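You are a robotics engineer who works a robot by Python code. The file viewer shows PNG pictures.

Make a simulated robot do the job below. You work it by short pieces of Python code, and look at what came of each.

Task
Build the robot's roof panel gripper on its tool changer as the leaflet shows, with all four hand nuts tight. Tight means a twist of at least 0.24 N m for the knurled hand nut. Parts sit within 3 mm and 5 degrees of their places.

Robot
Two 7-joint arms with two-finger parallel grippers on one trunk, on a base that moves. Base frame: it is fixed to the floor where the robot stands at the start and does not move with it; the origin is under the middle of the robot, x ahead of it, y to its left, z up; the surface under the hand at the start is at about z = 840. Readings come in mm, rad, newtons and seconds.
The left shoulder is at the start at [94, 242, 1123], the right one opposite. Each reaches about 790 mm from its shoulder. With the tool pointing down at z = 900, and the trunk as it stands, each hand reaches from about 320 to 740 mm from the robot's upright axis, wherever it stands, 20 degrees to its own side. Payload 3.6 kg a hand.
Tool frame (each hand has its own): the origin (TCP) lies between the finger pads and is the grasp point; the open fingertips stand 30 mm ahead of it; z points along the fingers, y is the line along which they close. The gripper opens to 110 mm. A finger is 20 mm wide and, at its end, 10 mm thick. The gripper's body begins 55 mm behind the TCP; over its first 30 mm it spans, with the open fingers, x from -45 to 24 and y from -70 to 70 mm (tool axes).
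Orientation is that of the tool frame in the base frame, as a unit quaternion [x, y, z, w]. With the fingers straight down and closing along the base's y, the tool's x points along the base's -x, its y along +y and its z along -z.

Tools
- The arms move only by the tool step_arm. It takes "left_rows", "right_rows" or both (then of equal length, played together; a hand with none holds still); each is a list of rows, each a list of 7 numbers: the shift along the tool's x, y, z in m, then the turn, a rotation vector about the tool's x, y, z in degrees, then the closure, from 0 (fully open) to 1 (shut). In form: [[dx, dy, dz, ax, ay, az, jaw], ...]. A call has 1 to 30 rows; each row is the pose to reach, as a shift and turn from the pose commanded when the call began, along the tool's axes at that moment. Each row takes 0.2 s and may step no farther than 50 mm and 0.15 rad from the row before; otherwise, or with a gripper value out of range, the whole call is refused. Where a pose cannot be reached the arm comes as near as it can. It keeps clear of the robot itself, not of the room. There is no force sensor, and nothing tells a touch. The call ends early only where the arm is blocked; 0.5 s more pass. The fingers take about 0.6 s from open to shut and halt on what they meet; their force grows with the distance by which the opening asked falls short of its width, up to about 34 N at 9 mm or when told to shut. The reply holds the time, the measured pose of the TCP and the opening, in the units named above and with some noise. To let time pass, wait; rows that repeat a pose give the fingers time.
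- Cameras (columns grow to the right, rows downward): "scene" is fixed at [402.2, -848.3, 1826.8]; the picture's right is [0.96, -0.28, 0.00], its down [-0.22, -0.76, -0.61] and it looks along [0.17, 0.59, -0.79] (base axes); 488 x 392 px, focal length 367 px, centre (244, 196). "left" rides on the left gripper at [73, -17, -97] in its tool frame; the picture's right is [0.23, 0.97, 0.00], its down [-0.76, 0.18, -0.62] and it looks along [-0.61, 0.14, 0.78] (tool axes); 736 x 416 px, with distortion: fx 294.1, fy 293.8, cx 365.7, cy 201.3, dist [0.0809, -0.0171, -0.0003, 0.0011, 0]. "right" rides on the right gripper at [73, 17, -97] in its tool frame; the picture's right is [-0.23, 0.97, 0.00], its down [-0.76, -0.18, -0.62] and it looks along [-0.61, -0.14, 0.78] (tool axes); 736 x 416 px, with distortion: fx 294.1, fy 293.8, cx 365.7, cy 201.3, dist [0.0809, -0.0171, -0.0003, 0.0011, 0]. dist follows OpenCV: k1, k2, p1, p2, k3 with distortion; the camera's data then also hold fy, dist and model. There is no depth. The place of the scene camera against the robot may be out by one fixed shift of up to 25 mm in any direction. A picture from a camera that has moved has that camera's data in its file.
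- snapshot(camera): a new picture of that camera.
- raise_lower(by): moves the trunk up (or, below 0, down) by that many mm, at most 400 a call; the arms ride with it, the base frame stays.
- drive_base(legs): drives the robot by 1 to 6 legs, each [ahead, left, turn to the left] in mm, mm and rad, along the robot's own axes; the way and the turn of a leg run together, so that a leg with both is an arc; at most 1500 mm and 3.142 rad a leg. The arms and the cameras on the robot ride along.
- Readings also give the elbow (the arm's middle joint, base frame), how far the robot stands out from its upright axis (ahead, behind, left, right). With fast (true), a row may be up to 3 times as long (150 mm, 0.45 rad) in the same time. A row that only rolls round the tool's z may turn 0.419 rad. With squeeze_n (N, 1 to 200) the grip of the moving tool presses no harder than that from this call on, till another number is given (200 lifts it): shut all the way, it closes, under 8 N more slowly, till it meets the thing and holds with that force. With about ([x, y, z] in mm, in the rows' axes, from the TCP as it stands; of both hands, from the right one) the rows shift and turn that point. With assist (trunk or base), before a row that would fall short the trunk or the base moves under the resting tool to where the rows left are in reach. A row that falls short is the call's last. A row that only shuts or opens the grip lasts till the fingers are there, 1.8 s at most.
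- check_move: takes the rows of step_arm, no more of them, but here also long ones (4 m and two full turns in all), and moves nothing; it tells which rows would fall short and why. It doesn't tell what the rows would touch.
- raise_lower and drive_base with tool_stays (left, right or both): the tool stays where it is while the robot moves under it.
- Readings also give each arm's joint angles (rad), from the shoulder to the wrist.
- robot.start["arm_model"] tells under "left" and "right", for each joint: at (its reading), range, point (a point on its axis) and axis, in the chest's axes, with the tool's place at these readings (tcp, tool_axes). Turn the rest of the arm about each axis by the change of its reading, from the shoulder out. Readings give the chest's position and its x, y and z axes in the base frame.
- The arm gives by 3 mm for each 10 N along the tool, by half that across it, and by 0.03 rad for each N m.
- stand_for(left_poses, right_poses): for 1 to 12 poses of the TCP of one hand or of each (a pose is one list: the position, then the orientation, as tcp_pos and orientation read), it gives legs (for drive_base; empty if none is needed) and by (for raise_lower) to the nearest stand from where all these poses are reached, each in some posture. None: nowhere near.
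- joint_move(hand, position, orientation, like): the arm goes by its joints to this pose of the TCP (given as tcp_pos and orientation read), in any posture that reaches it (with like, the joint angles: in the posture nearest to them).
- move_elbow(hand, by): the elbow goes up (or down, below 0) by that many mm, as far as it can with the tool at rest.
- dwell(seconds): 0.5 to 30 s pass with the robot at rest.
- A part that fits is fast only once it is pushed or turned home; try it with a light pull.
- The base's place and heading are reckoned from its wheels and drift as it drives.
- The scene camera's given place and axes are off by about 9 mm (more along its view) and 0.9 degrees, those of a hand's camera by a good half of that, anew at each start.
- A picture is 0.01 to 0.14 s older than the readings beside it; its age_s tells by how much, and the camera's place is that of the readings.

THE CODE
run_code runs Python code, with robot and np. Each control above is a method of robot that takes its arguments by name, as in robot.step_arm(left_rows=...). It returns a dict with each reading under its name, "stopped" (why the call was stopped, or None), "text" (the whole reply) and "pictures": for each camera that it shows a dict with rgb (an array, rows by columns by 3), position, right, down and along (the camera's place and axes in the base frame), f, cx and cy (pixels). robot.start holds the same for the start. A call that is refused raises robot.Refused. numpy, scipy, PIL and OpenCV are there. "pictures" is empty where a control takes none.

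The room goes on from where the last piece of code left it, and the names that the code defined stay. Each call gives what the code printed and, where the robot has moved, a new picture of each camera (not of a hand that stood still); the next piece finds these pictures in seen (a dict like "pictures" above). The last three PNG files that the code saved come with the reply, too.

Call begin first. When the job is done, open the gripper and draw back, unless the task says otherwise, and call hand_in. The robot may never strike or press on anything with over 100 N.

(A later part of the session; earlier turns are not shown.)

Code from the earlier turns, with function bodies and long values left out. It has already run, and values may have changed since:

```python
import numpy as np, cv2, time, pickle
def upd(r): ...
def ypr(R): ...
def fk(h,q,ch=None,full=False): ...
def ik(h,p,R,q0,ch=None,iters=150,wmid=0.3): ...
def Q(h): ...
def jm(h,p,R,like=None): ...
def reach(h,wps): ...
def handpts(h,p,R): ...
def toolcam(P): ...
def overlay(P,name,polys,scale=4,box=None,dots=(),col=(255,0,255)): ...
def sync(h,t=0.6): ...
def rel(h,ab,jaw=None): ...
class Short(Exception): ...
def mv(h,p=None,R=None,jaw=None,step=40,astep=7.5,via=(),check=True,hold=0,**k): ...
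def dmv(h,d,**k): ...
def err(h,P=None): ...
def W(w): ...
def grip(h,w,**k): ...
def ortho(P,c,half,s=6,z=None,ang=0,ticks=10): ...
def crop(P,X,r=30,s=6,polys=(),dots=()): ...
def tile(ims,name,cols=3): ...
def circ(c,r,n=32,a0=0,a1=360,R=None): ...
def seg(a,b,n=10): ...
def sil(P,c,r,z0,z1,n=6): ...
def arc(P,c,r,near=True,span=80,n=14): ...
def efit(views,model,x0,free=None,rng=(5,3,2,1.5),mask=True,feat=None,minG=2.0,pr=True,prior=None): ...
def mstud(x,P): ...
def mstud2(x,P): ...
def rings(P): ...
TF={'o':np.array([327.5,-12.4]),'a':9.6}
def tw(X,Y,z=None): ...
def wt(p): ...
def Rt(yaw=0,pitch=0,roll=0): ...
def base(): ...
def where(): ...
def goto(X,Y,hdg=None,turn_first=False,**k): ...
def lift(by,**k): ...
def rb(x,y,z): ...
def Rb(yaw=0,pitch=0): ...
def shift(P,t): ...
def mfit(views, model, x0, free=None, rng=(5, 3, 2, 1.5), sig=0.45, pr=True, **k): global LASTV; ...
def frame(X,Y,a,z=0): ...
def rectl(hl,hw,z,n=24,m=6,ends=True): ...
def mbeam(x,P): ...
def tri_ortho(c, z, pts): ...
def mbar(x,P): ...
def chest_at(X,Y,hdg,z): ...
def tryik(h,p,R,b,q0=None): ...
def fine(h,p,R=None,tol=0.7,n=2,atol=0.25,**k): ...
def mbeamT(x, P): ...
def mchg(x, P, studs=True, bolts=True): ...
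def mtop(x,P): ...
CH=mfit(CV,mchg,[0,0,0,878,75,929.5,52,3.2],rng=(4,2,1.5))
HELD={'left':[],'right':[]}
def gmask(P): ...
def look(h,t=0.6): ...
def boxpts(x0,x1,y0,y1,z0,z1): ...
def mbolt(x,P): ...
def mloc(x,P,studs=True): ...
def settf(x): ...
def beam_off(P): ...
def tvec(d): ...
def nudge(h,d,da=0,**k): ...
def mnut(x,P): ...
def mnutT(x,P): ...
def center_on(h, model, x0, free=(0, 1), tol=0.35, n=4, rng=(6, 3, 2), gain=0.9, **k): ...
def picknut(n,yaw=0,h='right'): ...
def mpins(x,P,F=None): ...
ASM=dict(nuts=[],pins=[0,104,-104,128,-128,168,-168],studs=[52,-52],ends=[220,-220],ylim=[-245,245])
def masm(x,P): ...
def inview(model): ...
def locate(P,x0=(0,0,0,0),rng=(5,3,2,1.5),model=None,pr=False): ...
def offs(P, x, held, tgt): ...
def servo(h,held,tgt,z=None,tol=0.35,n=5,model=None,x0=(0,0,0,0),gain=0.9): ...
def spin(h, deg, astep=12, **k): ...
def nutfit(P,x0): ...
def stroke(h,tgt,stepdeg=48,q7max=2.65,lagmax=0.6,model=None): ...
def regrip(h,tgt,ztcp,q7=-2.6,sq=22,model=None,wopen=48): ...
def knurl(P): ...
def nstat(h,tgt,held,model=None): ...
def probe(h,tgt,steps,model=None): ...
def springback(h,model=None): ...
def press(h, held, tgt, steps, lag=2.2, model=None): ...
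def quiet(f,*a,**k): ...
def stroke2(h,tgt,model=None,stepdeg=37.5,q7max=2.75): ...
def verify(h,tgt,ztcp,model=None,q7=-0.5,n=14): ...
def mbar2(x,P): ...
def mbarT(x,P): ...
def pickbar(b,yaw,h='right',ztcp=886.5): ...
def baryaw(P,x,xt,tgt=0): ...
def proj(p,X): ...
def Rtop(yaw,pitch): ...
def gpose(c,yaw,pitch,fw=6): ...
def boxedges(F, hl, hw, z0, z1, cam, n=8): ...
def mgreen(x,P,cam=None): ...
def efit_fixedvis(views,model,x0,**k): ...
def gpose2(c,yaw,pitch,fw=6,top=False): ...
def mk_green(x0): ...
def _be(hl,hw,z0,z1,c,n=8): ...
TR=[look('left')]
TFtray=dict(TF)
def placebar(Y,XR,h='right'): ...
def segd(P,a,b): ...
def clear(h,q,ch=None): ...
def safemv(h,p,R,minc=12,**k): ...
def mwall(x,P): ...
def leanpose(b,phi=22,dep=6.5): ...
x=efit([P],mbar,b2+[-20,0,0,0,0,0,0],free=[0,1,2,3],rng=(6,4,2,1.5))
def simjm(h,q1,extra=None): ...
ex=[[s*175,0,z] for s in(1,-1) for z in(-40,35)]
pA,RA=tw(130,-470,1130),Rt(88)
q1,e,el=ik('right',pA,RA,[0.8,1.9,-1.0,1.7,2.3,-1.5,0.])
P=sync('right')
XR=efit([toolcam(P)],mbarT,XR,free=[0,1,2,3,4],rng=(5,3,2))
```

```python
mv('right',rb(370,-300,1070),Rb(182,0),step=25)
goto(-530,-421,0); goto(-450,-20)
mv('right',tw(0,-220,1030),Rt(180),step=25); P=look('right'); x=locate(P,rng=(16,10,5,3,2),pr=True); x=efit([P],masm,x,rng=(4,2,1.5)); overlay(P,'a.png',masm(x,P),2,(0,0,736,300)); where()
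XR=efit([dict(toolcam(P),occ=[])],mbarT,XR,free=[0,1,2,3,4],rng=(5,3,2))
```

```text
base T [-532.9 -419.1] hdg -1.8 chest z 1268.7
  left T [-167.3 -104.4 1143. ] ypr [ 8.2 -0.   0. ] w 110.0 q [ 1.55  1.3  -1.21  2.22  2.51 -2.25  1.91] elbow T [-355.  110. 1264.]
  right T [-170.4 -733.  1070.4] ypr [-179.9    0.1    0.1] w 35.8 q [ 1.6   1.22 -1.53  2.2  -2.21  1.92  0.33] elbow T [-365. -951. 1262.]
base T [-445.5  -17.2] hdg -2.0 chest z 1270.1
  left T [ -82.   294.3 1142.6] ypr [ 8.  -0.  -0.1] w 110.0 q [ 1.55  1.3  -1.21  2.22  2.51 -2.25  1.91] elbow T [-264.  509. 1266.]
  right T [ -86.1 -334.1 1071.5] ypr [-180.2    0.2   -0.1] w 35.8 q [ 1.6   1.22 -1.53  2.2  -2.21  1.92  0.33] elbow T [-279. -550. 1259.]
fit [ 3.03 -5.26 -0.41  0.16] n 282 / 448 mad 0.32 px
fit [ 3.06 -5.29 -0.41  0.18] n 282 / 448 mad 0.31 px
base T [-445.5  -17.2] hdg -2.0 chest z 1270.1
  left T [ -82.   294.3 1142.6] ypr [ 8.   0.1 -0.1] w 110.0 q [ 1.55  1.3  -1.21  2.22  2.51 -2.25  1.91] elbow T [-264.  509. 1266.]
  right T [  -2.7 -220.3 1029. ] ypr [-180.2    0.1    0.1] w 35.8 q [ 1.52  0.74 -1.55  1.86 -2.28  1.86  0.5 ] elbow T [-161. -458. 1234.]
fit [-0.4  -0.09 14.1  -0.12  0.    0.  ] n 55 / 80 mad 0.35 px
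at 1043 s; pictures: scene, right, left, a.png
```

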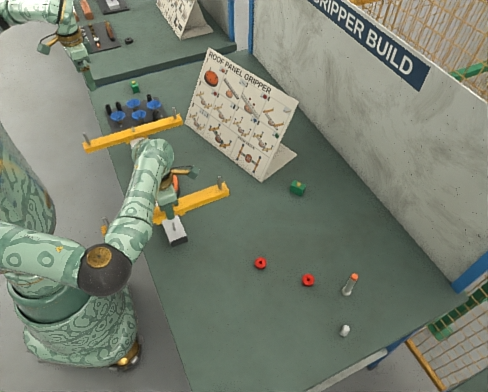

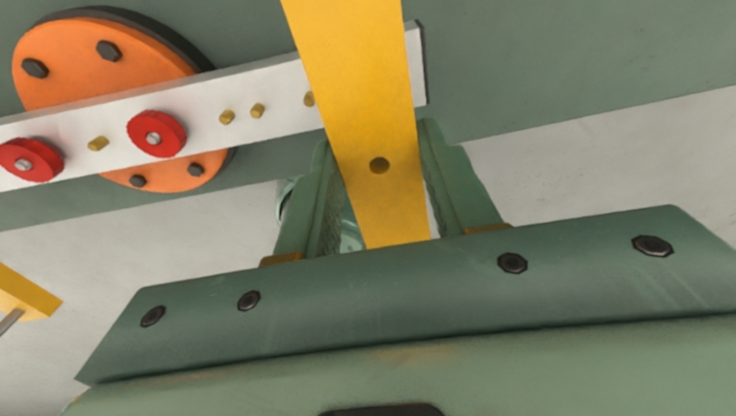

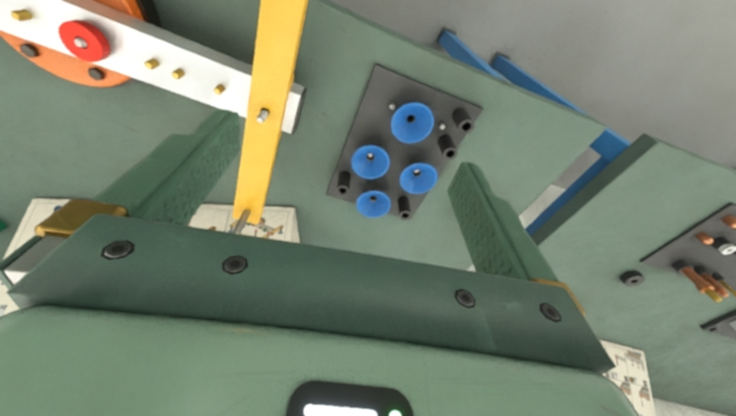

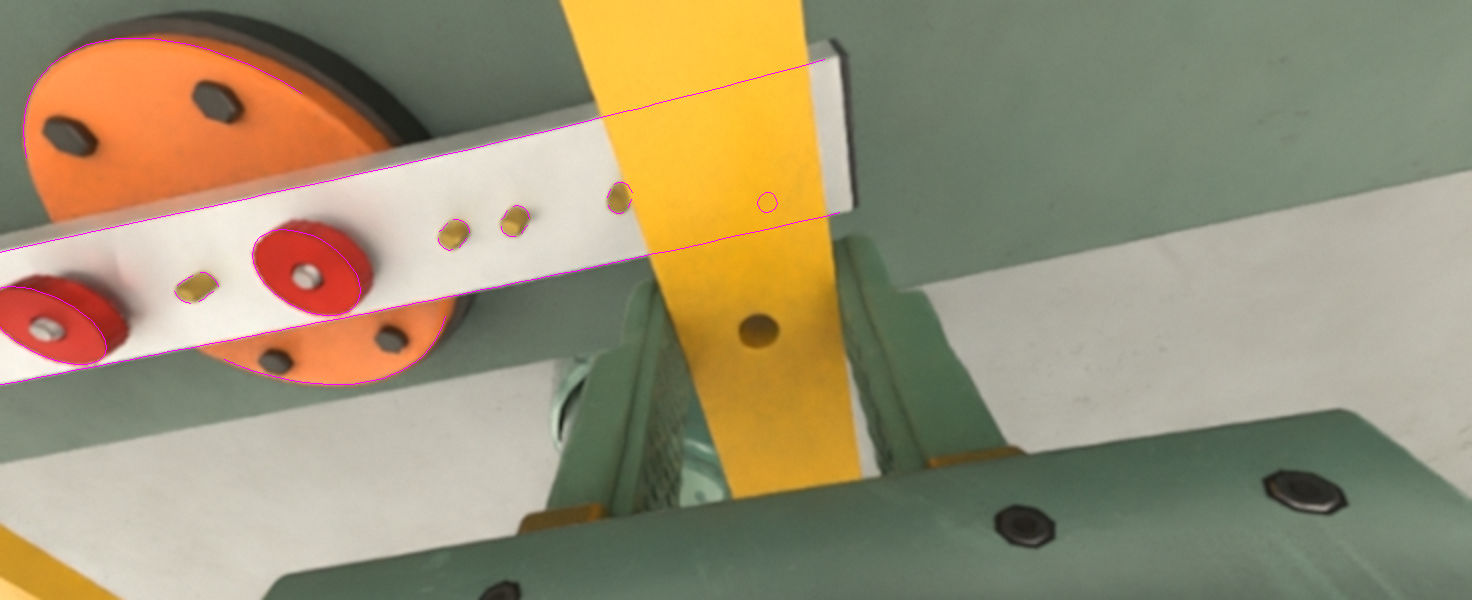

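```python
settf(x); XR=np.array([-0.15,0.03,13.55,-0.17,0,0])
def placebar(Y,XR,yaw=0,h='right'):
    RB=np.array([XR[0],XR[1],XR[2]+20])
    P=fine(h,tw(0,Y,954+RB[2]),Rt(yaw+XR[3]),step=15,n=1,tol=1.5)
    x=locate(P); nudge(h,[0,0,0],-baryaw(P,x,XR))
    P,x,d=servo(h,RB,(0,Y),z=952.5,tol=0.45); print('yaw',baryaw(P,x,XR),ypr(P['tool'][1]))
    P,d,lag=press(h,RB,(0,Y),[2,2,2,3,4,5,5,5,2,2,3,3,3,2,1.5,1.5,1.5],lag=2.2)
    xt=efit([dict(toolcam(P),occ=[])],mbarT,XR,free=[0,1,2,3,4],rng=(5,3,2)); print('yaw',baryaw(P,locate(P),xt))
    return d
d=placebar(-220,XR,180)
```

```text
TF {'o': array([330.449, -15.598]), 'a': np.float64(8.649000058719155)}
  off [ -1.53   0.75 954.2 ] asm [ 1.15  0.11 -0.13 -0.26]
  off [ -0.87   0.67 952.28] asm [ 1.03  0.69 -0.06  0.5 ]
  off [ -0.15   0.6  952.45] asm [ 0.83  0.22 -0.04  0.57]
  off [  0.39   0.62 952.24] asm [ 0.1   0.43 -0.11 -0.12]
  off [ -0.32   0.06 953.36] asm [-0.05 -0.47 -0.06 -0.11]
yaw -0.030803593344813862 [-171.609   -0.245   -0.005]
  at [  0.14   0.26 950.67] behind -0.6 tilt [ 0.11 -0.24 -0.09] asm [ 0.   0.2 -0.   0.8]
  at [ -0.15   0.63 948.77] behind 0.1 tilt [ 0.1  -0.26 -0.06] asm [ 0.3 -0.4  0.   0.3]
  at [ -0.45   0.99 947.63] behind 1.0 tilt [ 0.14 -0.19 -0.07] asm [-0.7 -0.6  0.   0.9]
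  at [ -0.27   0.12 944.7 ] behind 1.0 tilt [ 0.08 -0.18 -0.09] asm [ 0.2 -0.9 -0.   0.4]
  at [ -0.67   0.55 940.72] behind 0.9 tilt [ 0.14 -0.28 -0.09] asm [ 0.2 -0.3 -0.   0.5]
  at [ -0.14  -0.37 935.24] behind -0.4 tilt [ 0.12 -0.26 -0.1 ] asm [ 0.6 -0.5 -0.   0.6]
  at [ -0.14  -0.25 930.11] behind -0.1 tilt [ 0.12 -0.2  -0.01] asm [0.3 0.  0.  0.4]
  at [ -0.4   -0.23 924.94] behind -0.2 tilt [ 0.08 -0.31 -0.1 ] asm [ 0.2 -0.1 -0.   0.6]
  at [ -0.18  -0.27 923.33] behind 0.4 tilt [ 0.19 -0.29 -0.04] asm [ 0.4 -0.6  0.   0.7]
  at [ -0.47  -0.04 921.45] behind 0.5 tilt [ 0.06 -0.24 -0.1 ] asm [ 0.9 -0.2 -0.   0.6]
  at [ -0.79   0.44 917.45] behind -0.5 tilt [ 0.09 -0.22 -0.06] asm [ 0.4 -0.6  0.  -0.2]
  at [ -0.17  -0.22 914.51] behind 0.1 tilt [ 0.06 -0.24 -0.07] asm [ 0.2 -0.  -0.   0.3]
  at [  0.08  -0.11 910.95] behind -0.5 tilt [ 0.08 -0.23 -0.08] asm [-0.2 -0.6  0.   0.5]
  at [  0.26  -0.15 909.33] behind 0.4 tilt [-0.02 -0.17 -0.07] asm [ 0.3  0.3 -0.   0.4]
  at [  0.24  -0.17 909.27] behind 1.8 tilt [-0.07 -0.1  -0.07] asm [ 0.2  0.3 -0.   0.4]
  at [  0.17  -0.09 909.07] behind 3.1 tilt [-0.11 -0.02 -0.05] asm [0.  0.2 0.  0.5]
fit [-2.86 -0.07 14.08 -0.04  0.54  0.  ] n 55 / 80 mad 0.15 px
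yaw -0.15621821922081836
at 1068 s; pictures: scene, right
```

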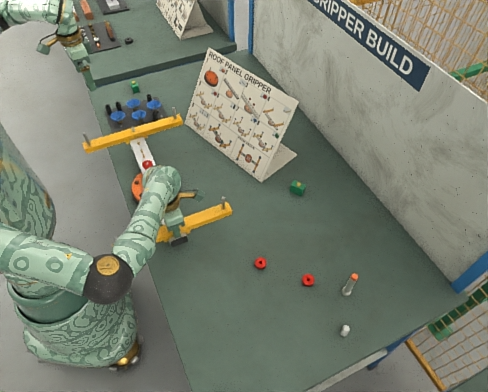

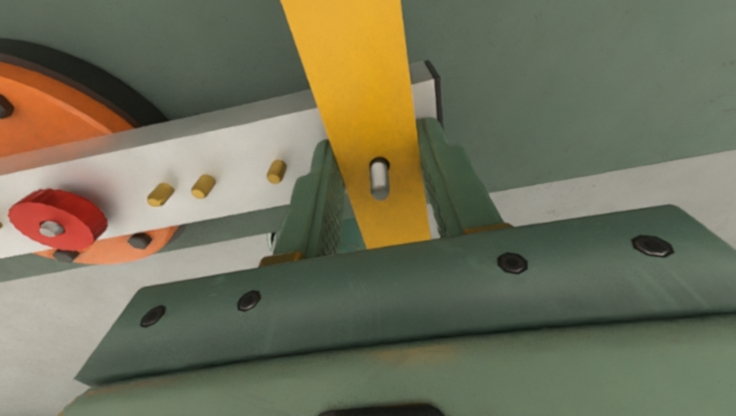

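```python
nudge('right',[0,0,2.5]); grip('right',54); HELD['right']=[]; nudge('right',[0,0,70],step=20); sync('right')
ASM['ends']=[220,-220]; ASM['ylim']=[-195,195]
mv('right',tw(0,-220,1090),Rt(180),jaw=0); mv('right',rb(350,-320,1110),Rb(120,0))
goto(-450,-340); goto(-425,-340,52,turn_first=True)
N=[]
for X,Y,z,yw in [(150,-440,1050,110),(250,-480,1030,160),(270,-500,1040,230),(300,-540,1060,100)]:
    try: mv('right',tw(X,Y,z),Rt(yw,5)); N.append(look('right'))
    except Short as e: print(e)
where()
tile([ortho(P,tw(280,-530,856),(150,190),1.6,ang=TF['a'],ticks=50) for P in N],'a.png',2)
```

```text
base T [-451.4 -343.3] hdg -1.8 chest z 1268.6
  left T [ -88.7  -28.5 1143.3] ypr [ 8.1 -0.1 -0.1] w 110.0 q [ 1.55  1.3  -1.21  2.22  2.51 -2.25  1.91] elbow T [-273.  186. 1264.]
  right T [-111.8 -672.6 1109.2] ypr [118.5  -0.2  -0.2] w 110.2 q [ 1.54  1.3  -1.33  2.26 -2.22  2.09  1.3 ] elbow T [-305. -885. 1263.]
base T [-425.2 -343.8] hdg 51.9 chest z 1269.8
  left T [-466.7  135.9 1143.6] ypr [62.   0.1 -0.1] w 110.0 q [ 1.55  1.3  -1.21  2.22  2.51 -2.25  1.91] elbow T [-747.  111. 1267.]
  right T [  40.5 -261.9 1108.9] ypr [-187.7   -0.2   -0.2] w 110.2 q [ 1.54  1.3  -1.33  2.26 -2.22  2.09  1.3 ] elbow T [  97. -545. 1263.]
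base T [-425.1 -343.8] hdg 51.9 chest z 1264.0
  left T [-466.6  135.7 1143.6] ypr [62.1 -0.1 -0.1] w 110.0 q [ 1.57  1.3  -1.21  2.22  2.54 -2.26  1.93] elbow T [-747.  118. 1266.]
  right T [ 299.2 -541.6 1058.8] ypr [100.1   4.8   0. ] w 110.2 q [ 1.17  1.74 -1.25  1.29 -1.88  1.7   1.32] elbow T [  32. -657. 1284.]
at 1097 s; pictures: scene, right, left, a.png
```

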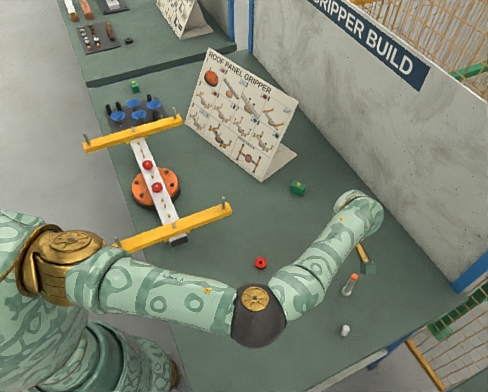

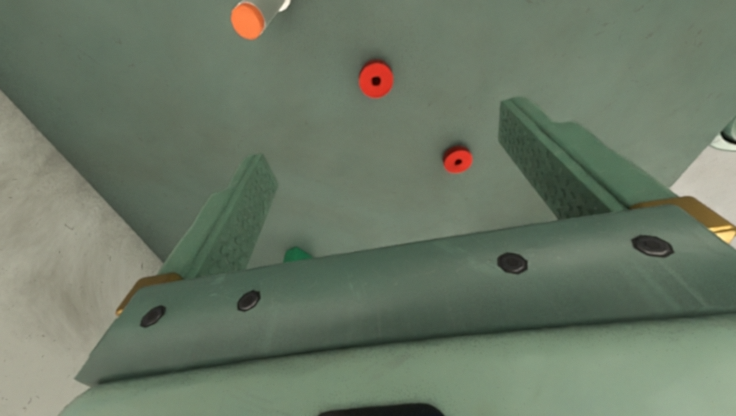

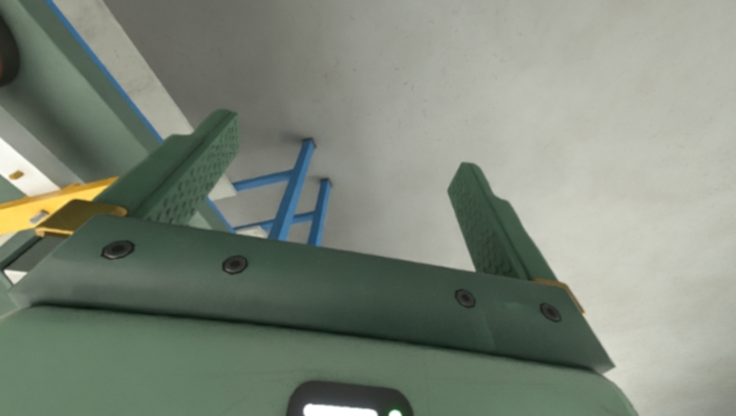

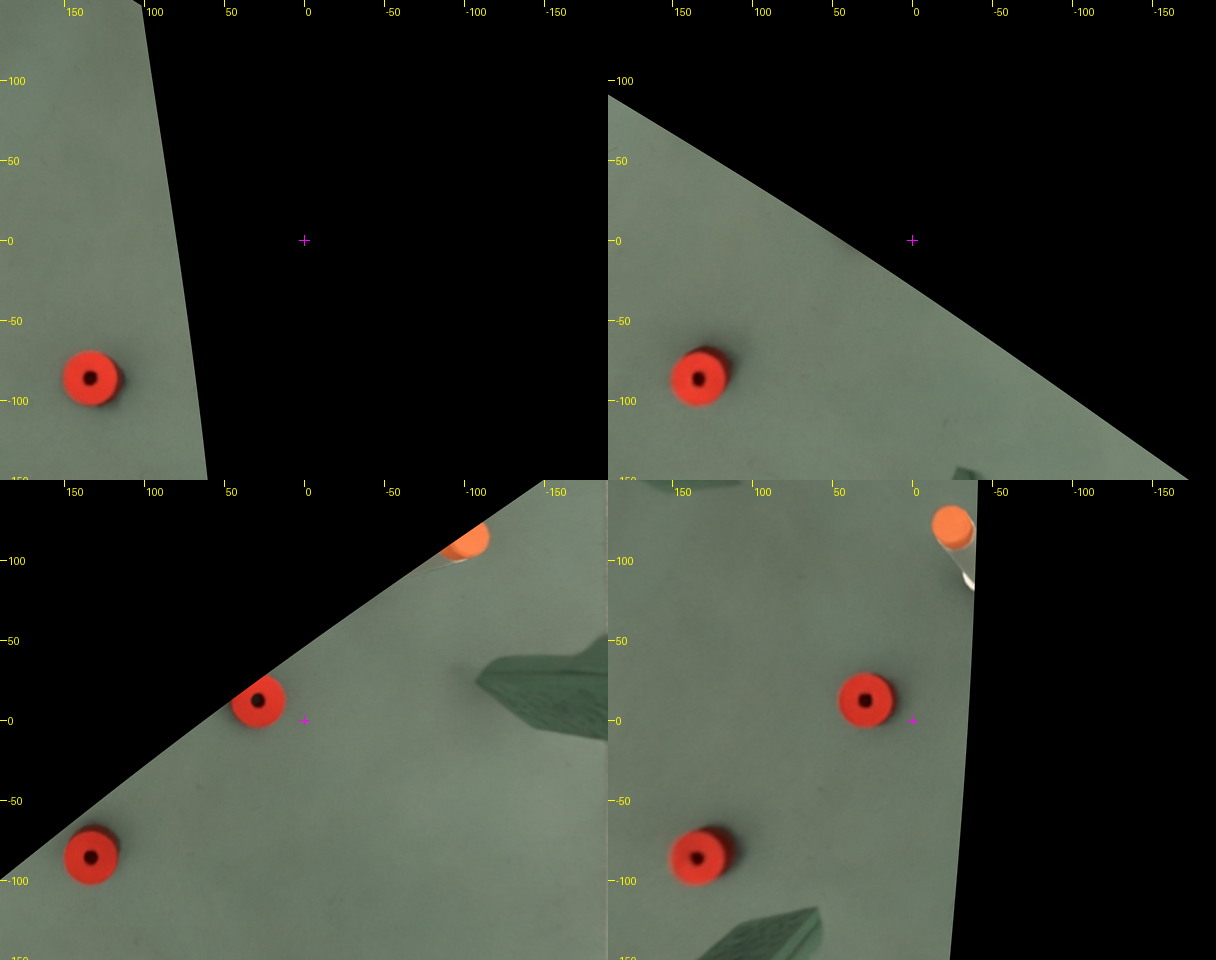

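```python
mv('right',tw(194,-396,1040),Rt(180))
XN=picknut([194,-396.3],180)
HELD['right']=[np.vstack([circ([XN[0],0,z],17.5,16) for z in(XN[2],XN[2]+13)])]
def masm(x,P):
    F=frame(x[0],x[1],x[2],x[3]); 
    o=[F(seg([s*25,-190,910],[s*25,190,910],70)) for s in(1,-1)]
    o+=[F(circ([0,0,CH[3]],CH[4],24,a,a+100)) for a in(-50,130)]
    o+=[F(circ([0,y,950],2.95,14)) for y in ASM['ends']]
    for y in ASM['pins']:
        c=F([0,y,0]); o+=sil(P,c,3.85,c[2]+912,c[2]+919.5,4)+[arc(P,F([0,y,921.2]),3.2,False,60,7),arc(P,F([0,y,910]),3.85,True,60,7)]
    for y,z in ASM['nuts']: o+=[F(circ([0,y,z],16.8,36))]
    for y in (220,-220):
        for s in(1,-1): o+=[F(seg([a,y+s*18.05,930],[b,y+s*18.05,930],14)) for a,b in((-170,-22),(22,170))]+[F(seg([s*175,y-15,930],[s*175,y+15,930],6))]
    return o
mv('right',tw(194,-396,1040),Rt(180),step=25); mv('right',tw(0,-220,1040),Rt(180)); where()
P=look('right'); x=locate(P,rng=(16,10,5,3,2),pr=True); x=efit([P],masm,x,rng=(4,2,1.5)); overlay(P,'b.png',masm(x,P),2,(0,0,736,300));
```

```text
fit [ 194.96 -397.12  856.7    16.8     4.35] n 52 / 52 mad 0.46 px
  off [-2.48  1.68] part [ 194.8 -396.5  856.7] tcp z 873.9
  off [0.7  0.74] part [ 194.3 -395.8  856.7] tcp z 874.1
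  off [0.05 0.46] part [ 193.5 -395.8  856.7] tcp z 874.6
  off [0.09 0.41] part [ 193.5 -395.7  856.7] tcp z 874.5
  off [0.1  0.42] part [ 193.5 -395.7  856.7] tcp z 874.5
w 32.1
fit [-0.91 -0.07 18.46] n 40 / 56 mad 0.45 px
base T [-425.2 -343.8] hdg 51.8 chest z 1265.7
  left T [-466.6  136.  1143.6] ypr [62. -0.  0.] w 110.0 q [ 1.56  1.3  -1.21  2.22  2.53 -2.26  1.92] elbow T [-746.  113. 1262.]
  right T [  -3.8 -226.1 1037.9] ypr [-180.    -0.2   -0.1] w 32.1 q [ 1.14  1.09 -1.11  2.3  -2.48  2.12  1.32] elbow T [ 101. -493. 1193.]
fit [-0.38 -1.81 -0.07  0.74] n 350 / 578 mad 0.33 px
fit [-0.34 -1.84 -0.07  0.81] n 349 / 578 mad 0.33 px
at 1115 s; pictures: scene, right, a.png, b.png
```

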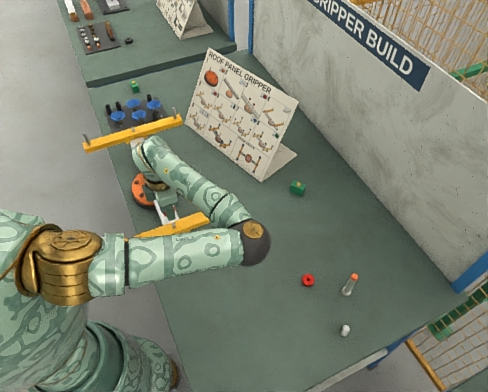

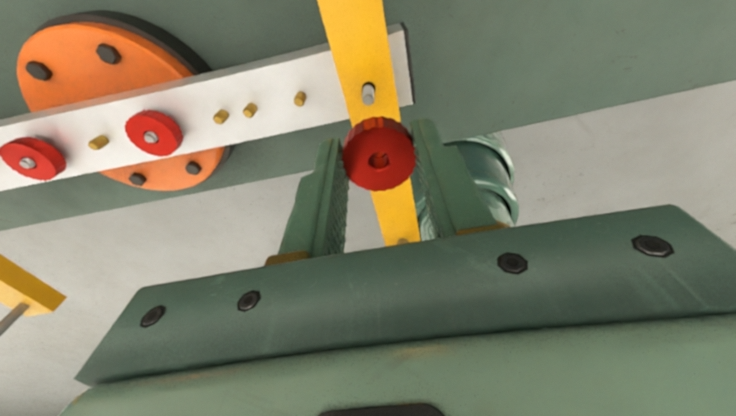

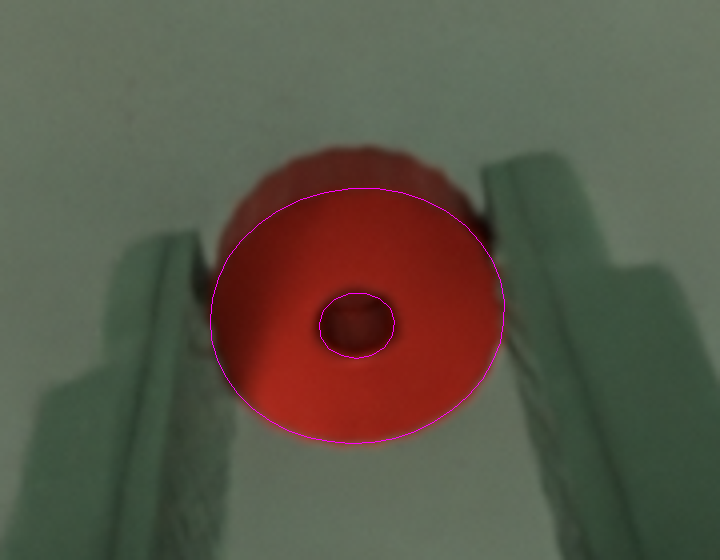

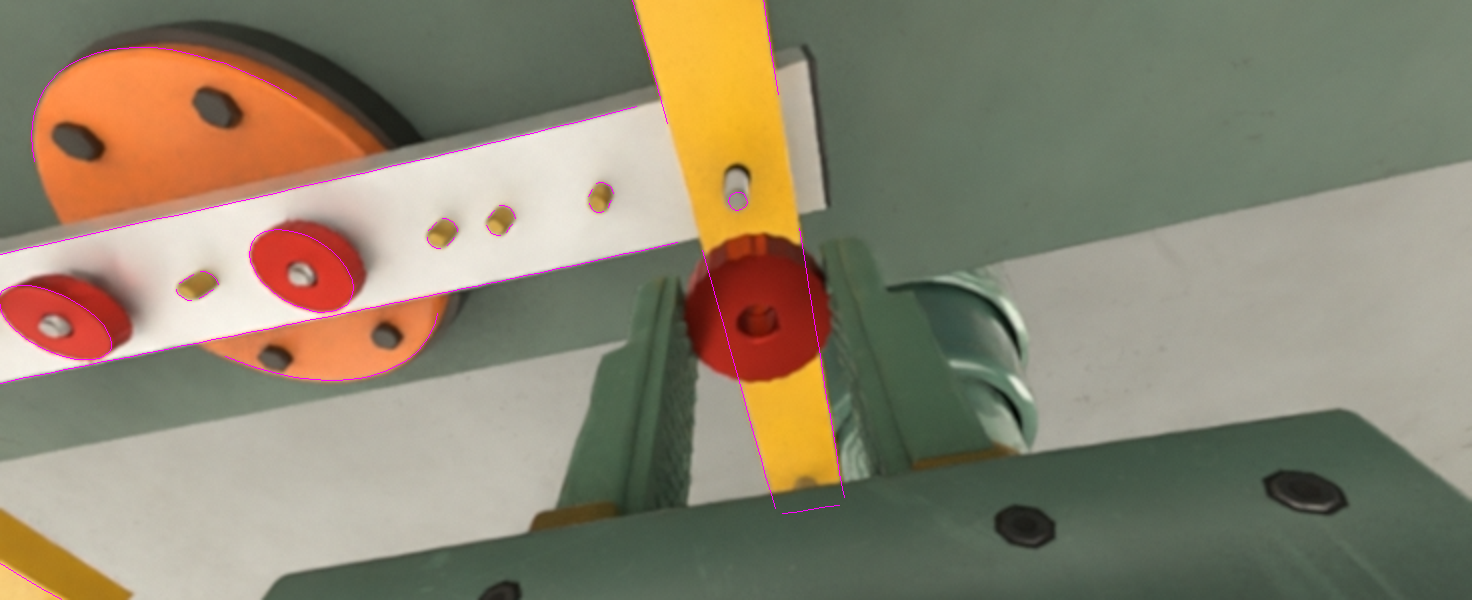

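```python
settf(x); XN=np.array([-0.7,0,18.1])
spin('right',-90,astep=20); spin('right',-90,astep=20); sync('right')
def setnut(Y,XN,yaw,h='right'):
    NB=np.array([XN[0],0,XN[2]+16])
    fine(h,tw(0,Y,953.5+NB[2]),Rt(yaw),step=20,n=1,tol=1.5)
    P,x,d=servo(h,NB,(0,Y),z=953,tol=0.45)
    P,d,lag=press(h,NB,(0,Y),[3,3,3,3,3,2,2,2,2,2],lag=2.2)
    return d
d=setnut(-220,XN,0); where()
if d[2]<937: r=stroke2('right',(0,-220))
```

```text
TF {'o': array([330.39 , -17.468]), 'a': np.float64(8.576969736722699)}
  off [  0.84   0.62 953.34] asm [-1.47 -0.61  0.23  0.51]
  off [  0.53  -0.3  952.91] asm [-1.14 -0.07  0.16  0.18]
  off [ -1.04   0.92 953.6 ] asm [-0.8  -0.26  0.15  0.73]
  off [ -0.29  -0.15 953.94] asm [ 0.08 -0.55  0.15 -0.01]
  at [ -0.52  -0.76 950.34] behind -0.6 tilt [0.15 0.02 0.11] asm [-0.9 -0.8  0.2  0.3]
  at [ -0.06  -0.27 947.85] behind 0.5 tilt [ 0.1  -0.03  0.09] asm [-0.9 -0.   0.2  0. ]
  at [  0.15   0.03 945.37] behind 1.0 tilt [ 0.11 -0.02  0.07] asm [ 0.6 -0.2  0.2 -0.3]
  at [  0.35   0.4  941.94] behind 0.6 tilt [0.08 0.04 0.05] asm [-0.5 -0.1  0.2 -0.1]
  at [  0.52   0.62 939.52] behind 0.7 tilt [ 0.1 -0.   0.1] asm [-0.7 -0.   0.2  0.7]
  at [  0.54   0.13 936.84] behind -0.1 tilt [0.14 0.01 0.11] asm [-1.  -0.2  0.2  0.3]
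  at [  0.76   0.56 935.43] behind 0.6 tilt [-0.    0.05  0.12] asm [-0.8 -0.7  0.3  0.4]
  at [  0.57   0.32 934.7 ] behind 1.9 tilt [-0.11  0.1   0.14] asm [-0.7 -0.5  0.2  0.2]
  at [  0.6    0.31 934.69] behind 3.8 tilt [-0.08  0.03  0.16] asm [-0.6 -0.5  0.2  0.1]
base T [-424.3 -342.5] hdg 51.9 chest z 1265.7
  left T [-467.   137.1 1143.5] ypr [62.1 -0.1 -0.1] w 110.0 q [ 1.56  1.3  -1.21  2.22  2.53 -2.26  1.92] elbow T [-746.  114. 1262.]
  right T [  -0.1 -220.9  968.2] ypr [ 0.1 -0.  -0.1] w 32.0 q [ 1.37  1.1  -1.63  2.21 -2.37  1.68 -1.6 ] elbow T [ 107. -483. 1215.]
 z [968.8 968.2 969.2 968.1 968.2 967.8 968.3 968. ] 
 lag [0.16 0.06 0.16 0.27 0.26 0.36 0.29 0.48] 
 knurl [6. 4. 5. 5. 7. 4. 5. 6.] w 32.0 32.0 asm [-0.6 -0.5  0.2] [-1.1 -0.7  0.1]
at 1145 s; pictures: scene, right
```

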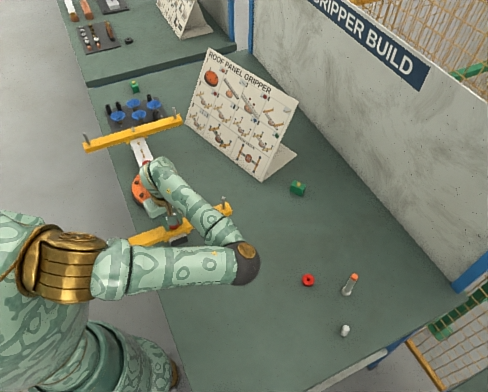

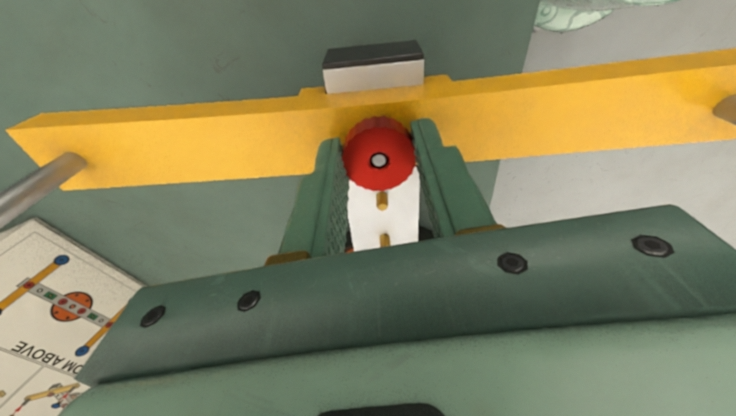

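```python
def tighten(tgt,z0,h='right'):
    for k in range(6):
        quiet(regrip,h,tgt,z0-0.6*k,sq=200); r=stroke2(h,tgt)
        dk=(np.diff(r[:,2])+7.5)%15-7.5
        if (abs(dk[-3:])>4).sum()>=2 and r[-3:,1].max()>0.3: print('slipping'); return True
    return False
ASM['ends']=[220]
if tighten((0,-220),966): verify('right',(0,-220),963.5)
```

```text
z [964.9 965.2 965.  965.3 964.9 964.8 964.5 965.4 965.1] 
 lag [-0.04  0.13  0.25  0.3  -0.14  0.03  0.02  0.29 -0.07] 
 knurl [-5.  5.  6.  7.  7. -3.  7.  7. -7.] w 32.1 32.1 asm [-1.  -0.9  0.1] [-0.9 -0.8  0. ]
 z [964.  964.4 964.2 964.4 964.  963.7 963.5 964.5 963.9] 
 lag [ 0.02  0.05 -0.19 -0.41 -0.11 -0.34 -0.25 -0.05 -0.24] 
 knurl [-7.  7.  7.  7. -7. -6. -7.  7. -7.] w 32.0 32.0 asm [ 0.1 -0.7  0. ] [-0.1 -0.5  0.1]
 z [963.8 964.2 964.  964.5 963.7 963.7 963.4 963.6 963.7] 
 lag [-0.14 -0.25 -0.23 -0.32 -0.12 -0.31 -0.33 -0.34 -0.24] 
 knurl [-7. -6.  6.  7. -7.  7.  6.  7.  6.] w 32.1 32.1 asm [ 0.5 -0.5 -0. ] [-0.8 -0.3 -0. ]
 z [964.1 964.6 964.2 964.5 964.2 964.1 963.9 964.5 964. ] 
 lag [ 0.02 -0.15 -0.03 -0.26 -0.14 -0.08 -0.14 -0.07  0.31] 
 knurl [-6.  7.  6.  7.  7. -7.  6. -7.  7.] w 32.0 32.0 asm [-0.3 -1.  -0. ] [-0.1 -0.4 -0. ]
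 z [963.7 963.9 963.8 964.3 963.7 963.8 963.6 964.2 963.6] 
 lag [ 0.02  0.17 -0.06  0.01 -0.06  0.55  0.35  0.36 -0.13] 
 knurl [-6.  7.  6.  2. -4.  7. -1. -7. -0.] w 32.0 33.0 asm [-1.1  0.1  0. ] [ 1.2 -0.4 -0.2]
slipping
 lag [-0.07 -0.17  0.33  0.68  0.68  0.57  0.26  0.39  0.37  0.17  0.6   0.48  0.65  0.52  0.1   0.31  0.66] 
 nut advance [1. 1. 2. 3. 4. 4. 5. 4. 4. 4. 5. 7. 8. 7. 6. 6.] 
 w [32.4 32.1 31.9 32.1 32.8 32.3 32.8 32.8 32.4 32.4 32.  32.  32.5 32.5 32.8 32.8 32.7]
spring-back read 0.52 vision 0.50 deg; q7 0.007
at 1277 s; pictures: scene, right
```

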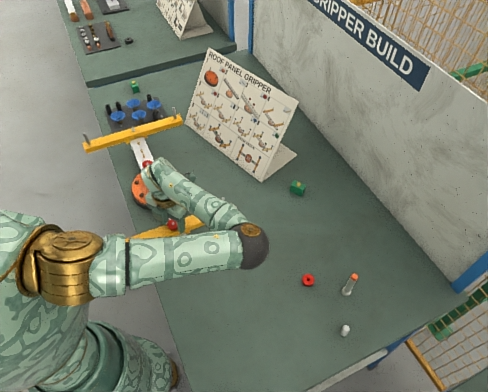

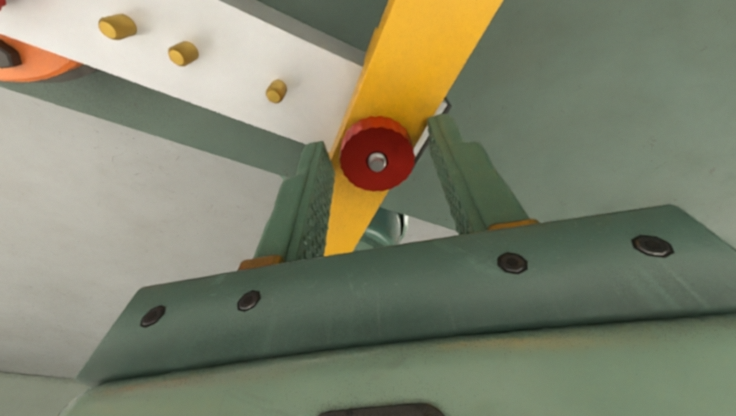

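```python
ASM['nuts'].append((-220,945.8))
nudge('right',[0,0,75],step=25); sync('right')
mv('right',tw(290,-495,1040),Rt(316),via=[(tw(150,-360,1040),Rt(250))]); where()
XN=picknut([293,-499],316)
HELD['right']=[np.vstack([circ([XN[0],0,z],17.5,16) for z in(XN[2],XN[2]+13)])]
mv('right',tw(285,-490,1060),Rt(316),step=25); mv('right',rb(350,-320,1110),Rb(260,0)); where()
goto(-460,-340,0); goto(-455,340)
mv('right',tw(0,220,1040),Rt(0),via=[(rb(380,-250,1080),Rb(310,0))]); where()
P=look('right'); x=locate(P,rng=(20,14,8,5,3,2),pr=True); x=efit([P],masm,x,rng=(4,2,1.5)); overlay(P,'b.png',masm(x,P),2,(0,0,736,300));
```

```text
base T [-424.3 -342.5] hdg 51.9 chest z 1261.4
  left T [-465.1  136.3 1142.4] ypr [62.1 -0.   0. ] w 110.0 q [ 1.58  1.3  -1.21  2.22  2.55 -2.27  1.93] elbow T [-746.  114. 1260.]
  right T [ 289.3 -496.1 1036.4] ypr [-44.1  -0.2   0.4] w 47.6 q [ 1.12  1.7  -1.22  1.43 -1.98  1.67 -2.24] elbow T [  42. -642. 1276.]
fit [ 293.34 -498.35  856.7    16.8     4.35] n 52 / 52 mad 0.24 px
  off [ 0.16 -0.66] part [ 293.4 -498.9  856.7] tcp z 873.8
  off [ 0.2 -0.7] part [ 293.5 -499.   856.7] tcp z 873.8
  off [-0.97  0.59] part [ 293.1 -498.8  856.7] tcp z 873.2
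  off [-0.11 -0.13] part [ 293.2 -498.2  856.7] tcp z 872.7
w 32.0
fit [-0.98  0.1  18.12] n 39 / 56 mad 0.48 px
base T [-424.3 -342.6] hdg 51.9 chest z 1267.5
  left T [-465.4  136.6 1144.2] ypr [62.   0.1 -0.1] w 110.0 q [ 1.55  1.3  -1.21  2.22  2.52 -2.25  1.92] elbow T [-745.  115. 1265.]
  right T [  45.3 -268.7 1111.8] ypr [-47.8   0.1  -0.1] w 32.0 q [ 1.3   1.3  -1.04  2.26 -2.31  2.22 -1.25] elbow T [  97. -549. 1244.]
base T [-456.5 -338.4] hdg 1.5 chest z 1267.9
  left T [-114.7   -3.3 1143.7] ypr [11.2 -0.  -0.1] w 110.0 q [ 1.55  1.3  -1.21  2.22  2.52 -2.25  1.92] elbow T [-309.  201. 1265.]
  right T [-105.5 -658.1 1112.6] ypr [-98.7   0.2  -0.1] w 32.0 q [ 1.3   1.3  -1.04  2.26 -2.31  2.23 -1.25] elbow T [-289. -873. 1245.]
base T [-450.3  335. ] hdg 1.2 chest z 1267.1
  left T [-104.7  671.6 1143.5] ypr [11.1 -0.  -0.1] w 110.0 q [ 1.55  1.3  -1.21  2.22  2.52 -2.25  1.92] elbow T [-302.  879. 1266.]
  right T [ -97.7   18.2 1112.8] ypr [-99.    0.2   0.1] w 32.0 q [ 1.3   1.3  -1.04  2.26 -2.31  2.23 -1.25] elbow T [-283. -197. 1244.]
base T [-450.3  335. ] hdg 1.2 chest z 1267.3
  left T [-104.7  671.4 1143.6] ypr [11.1  0.1 -0.1] w 110.0 q [ 1.55  1.3  -1.21  2.22  2.52 -2.25  1.92] elbow T [-302.  879. 1266.]
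  right T [  -2.3  221.  1040.9] ypr [-0.2 -0.1  0.1] w 32.0 q [ 1.48  0.58 -1.46  1.83 -2.36  1.98 -2.54] elbow T [-119.  -44. 1221.]
fit [ 4.2   0.04 -0.24 -0.21] n 365 / 600 mad 0.31 px
fit [ 4.19  0.05 -0.24 -0.2 ] n 365 / 600 mad 0.31 px
at 1310 s; pictures: scene, right, left, a.png, b.png
```

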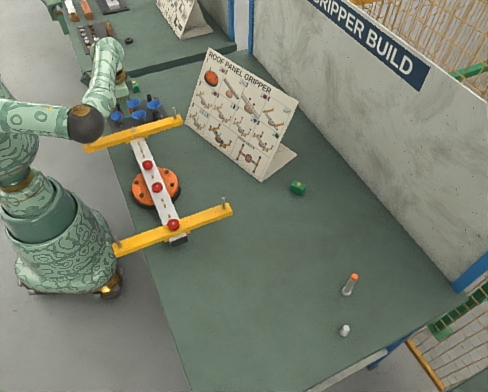

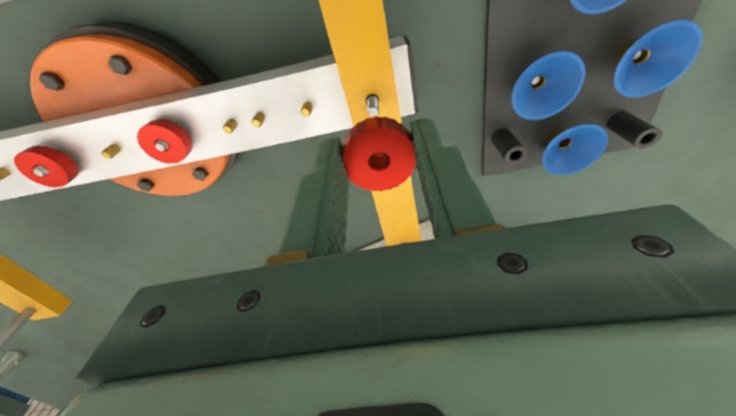

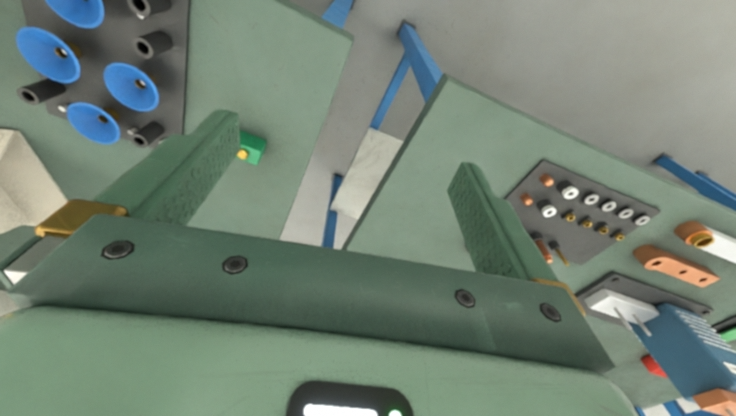

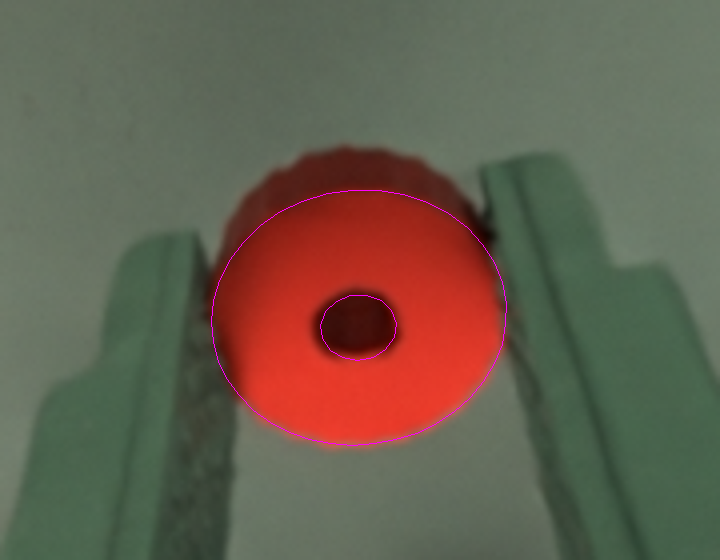

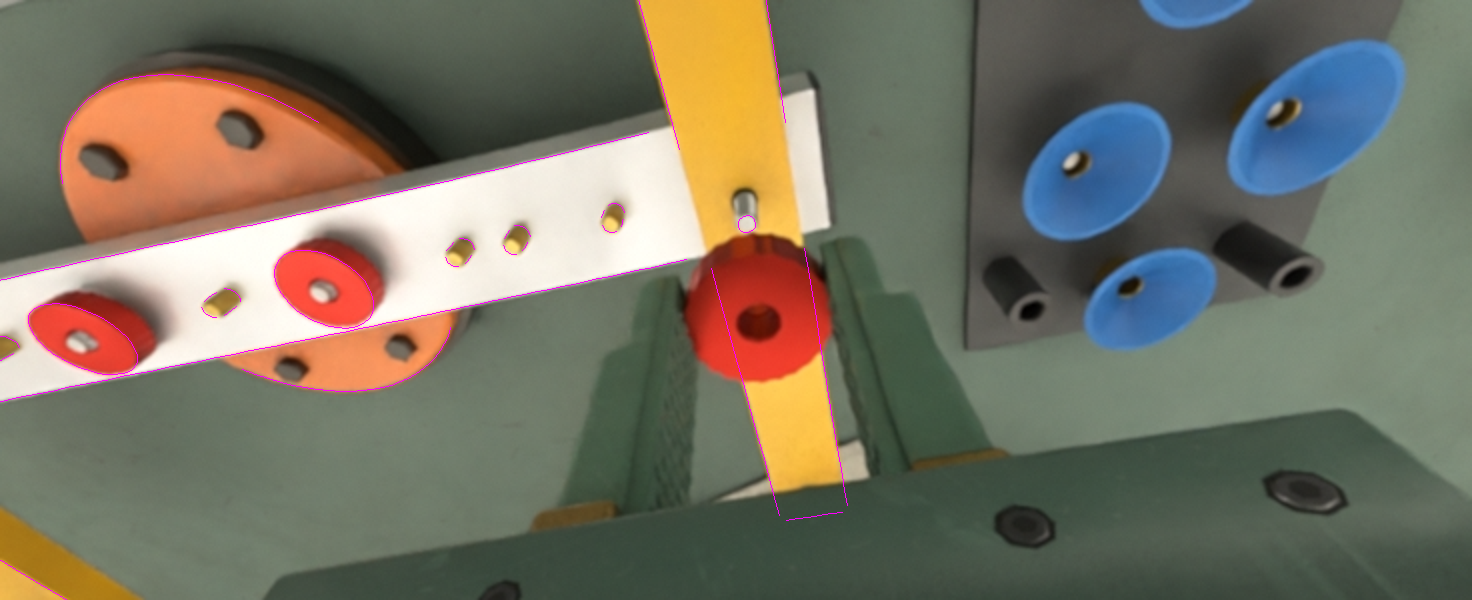

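```python
settf(x); XN=np.array([-0.3,0,17.0]); sync('right')
d=setnut(220,XN,0)
if d[2]<937:
    r=stroke2('right',(0,220)); ASM['ends']=[]
    if tighten((0,220),966): verify('right',(0,220),963.5)
where()
```

```text
TF {'o': array([334.53 , -16.792]), 'a': np.float64(8.336525521989868)}
  off [ -0.34   1.   953.97] asm [ 0.59 -0.46  0.04  0.49]
  off [  0.18  -0.82 952.97] asm [-0.24 -0.59 -0.04  0.7 ]
  off [  1.13   0.2  953.48] asm [-0.15 -0.04 -0.   -0.22]
  off [  0.18  -0.17 952.95] asm [ 0.35 -0.52 -0.01 -0.07]
  at [ -1.08   0.01 949.94] behind -0.0 tilt [ 0.12  0.13 -0.08] asm [ 0.3  0.1 -0.  -0.2]
  at [ -0.36   0.18 946.79] behind -0.1 tilt [-0.01 -0.02 -0.04] asm [ 0.2 -0.6  0.1 -0.1]
  at [ -0.3    0.37 944.51] behind 0.7 tilt [ 0.02  0.06 -0.01] asm [-0.1  0.1  0.1  0.1]
  at [ -0.41   0.05 942.  ] behind 1.2 tilt [0.11 0.06 0.07] asm [ 0.5 -0.3  0.1  0.3]
  at [ -0.44  -0.01 938.51] behind 0.7 tilt [0.15 0.03 0.1 ] asm [ 1.2 -0.3  0.2  0.2]
  at [  0.3   -0.1  935.35] behind -1.2 tilt [0.07 0.08 0.07] asm [ 0.4 -0.5  0.2  0.4]
  at [  0.3   -0.14 935.31] behind 2.0 tilt [0.06 0.03 0.07] asm [ 0.4 -0.4  0.3  0.4]
  at [  0.3   -0.11 935.25] behind 3.9 tilt [-0.   -0.01  0.02] asm [ 0.4 -0.3  0.3  0.7]
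 z [968.3 969.2 969.5 969.2 968.1 968.4 968.4 968.6 968.4] 
 lag [ 0.03 -0.1  -0.16  0.08  0.02  0.05  0.02  0.06 -0.01] 
 knurl [ 7. -7. -5. -7. -6. -6. -7.  6. -7.] w 32.0 32.0 asm [ 0.3 -0.3  0.3] [-0.1 -0.7  0.3]
 z [965.8 966.6 966.5 966.6 965.3 965.8 965.6 965.8 965.6] 
 lag [ 0.03  0.09 -0.16  0.1   0.    0.16  0.05 -0.25  0.13] 
 knurl [ 7. -7.  6.  5.  5.  6.  6.  4.  6.] w 31.8 32.3 asm [ 0.2 -0.3  0.3] [ 1.3 -0.6  0.4]
 z [964.3 965.8 965.  965.1 964.2 964.6 964.4 964.5 964.3] 
 lag [ 0.    0.2   0.08  0.12 -0.21 -0.04 -0.03  0.17  0.34] 
 knurl [5. 6. 7. 7. 5. 6. 6. 5. 7.] w 31.9 31.9 asm [ 0.2 -0.8  0.3] [ 1.  -1.   0.4]
 z [964.  964.8 964.5 964.8 963.4 963.8 963.8 964.1 963.8] 
 lag [-0.06 -0.05 -0.52 -0.49 -0.32 -0.24 -0.13 -0.2  -0.3 ] 
 knurl [ 5. -6. -7.  7.  5.  6.  6.  6.  7.] w 32.2 32.2 asm [-0.5 -0.2  0.4] [0.2 0.1 0.4]
 z [964.1 965.  964.7 965.  963.9 964.3 964.3 964.3 964.4] 
 lag [ 0.   -0.35 -0.06 -0.27 -0.44 -0.32 -0.27  0.04  0.01] 
 knurl [ 7.  7. -7. -7.  7. -7.  7.  7. -7.] w 32.0 32.0 asm [ 0.1 -0.8  0.4] [-0.  -0.6  0.3]
 z [963.3 964.5 964.3 964.4 963.6 964.5 964.9 965.4 964.7] 
 lag [-0.05  0.71  0.25  0.18  0.74  0.75  0.5   0.44 -0.04] 
 knurl [ 7.  5.  5. -2.  7.  2. -4.  3. -4.] w 31.9 32.7 asm [-1.  -0.5  0.2] [-1.   0.3 -0. ]
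slipping
 lag [-0.01  0.42  0.4   0.49  0.44  0.38  0.36  0.15  0.11  0.17  0.38  0.62  0.38  0.46  0.42  0.5 ] 
 nut advance [1. 2. 2. 2. 2. 6. 7. 5. 4. 4. 8. 6. 6. 6. 6.] 
 w [32.  32.1 32.1 32.4 32.7 32.8 32.8 32.7 32.3 31.7 32.2 32.  32.3 32.8 32.6 32.5]
spring-back read 0.46 vision 0.47 deg; q7 0.007
base T [-455.9  333. ] hdg 1.5 chest z 1265.8
  left T [-111.3  670.9 1143.5] ypr [11.4 -0.  -0.1] w 110.0 q [ 1.56  1.3  -1.21  2.22  2.52 -2.26  1.92] elbow T [-307.  874. 1263.]
  right T [ -0.1 217.2 963.1] ypr [-181.9    0.     0.2] w 47.6 q [ 1.48  0.56 -1.69  1.74 -2.26  1.66  0.77] elbow T [-123.  -39. 1211.]
at 1478 s; pictures: scene, right
```

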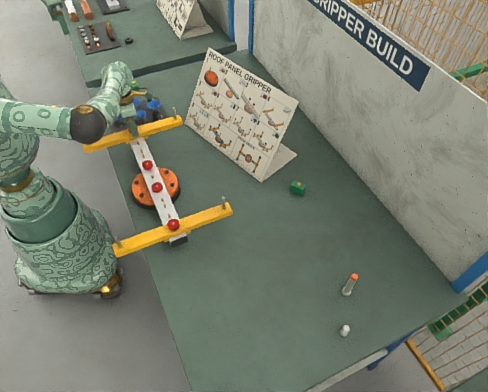

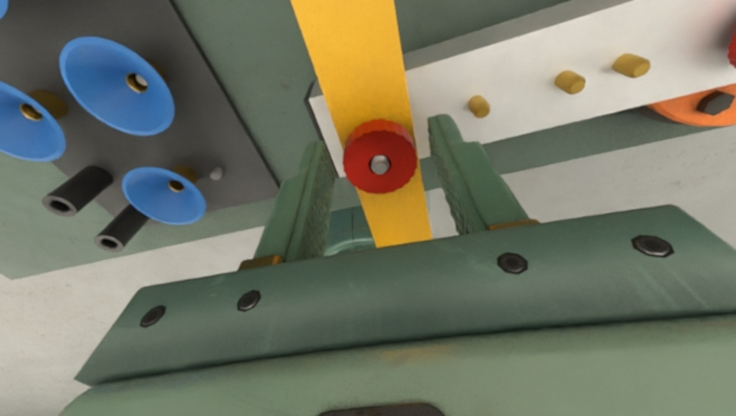

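```python
ASM['nuts'].append((220,945.8))
nudge('right',[0,0,90],step=25); sync('right')
K=[]
for X,Y,z,yw,pt in [(90,160,1060,60,5),(100,230,1060,10,10),(-80,160,1060,130,5),(-90,240,1060,200,0),(0,120,1100,90,5)]:
    try: mv('right',tw(X,Y,z),Rt(yw,pt),jaw=0); K.append(look('right'))
    except Short as e: print(e)
Kv=[]
for P in K:
    x=locate(P); print(x); Kv.append(shift(P,-(tw(x[0],x[1],x[3])+0-tw(0,0,0))-np.cross([0,0,np.radians(x[2])],tw(0,220,0)-tw(0,0,0))))
tile([crop(P,tw(s*156,220,955),(28,45),4,[circ(tw(s*156,220,z),4.5) for z in(930,980)]) for P,s in zip(Kv+Kv[-1:],[1,1,-1,-1,1,-1])],'a.png',6)
TFnow=dict(TF); TF.update(TFtray)
tile([crop(P,tw(X,Y,860),(50,50),4) for P,X,Y in [(TR[3],-55,453),(TR[4],-55,453),(TR[3],110,395),(TR[4],-30,390),(TR[3],95,340),(TR[2],105,450)]],'b.png',3); TF.update(TFnow)
```

```text
right hand would fall short: row 5 (row 5: joint 5, 7 at its end (1 is at the shoulder); short by 8.0 mm and 0.087 rad; another posture of the arm reaches the last pose; with assist the robot looks for a place from which the rows are in reach)
[-4.143  0.099 -0.744 -0.728]
[-0.894 -0.435 -0.252  0.003]
[ 0.415 -0.113 -0.277  0.973]
[-1.523 -0.057 -0.039  0.327]
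at 1494 s; pictures: scene, right, a.png, b.png
```

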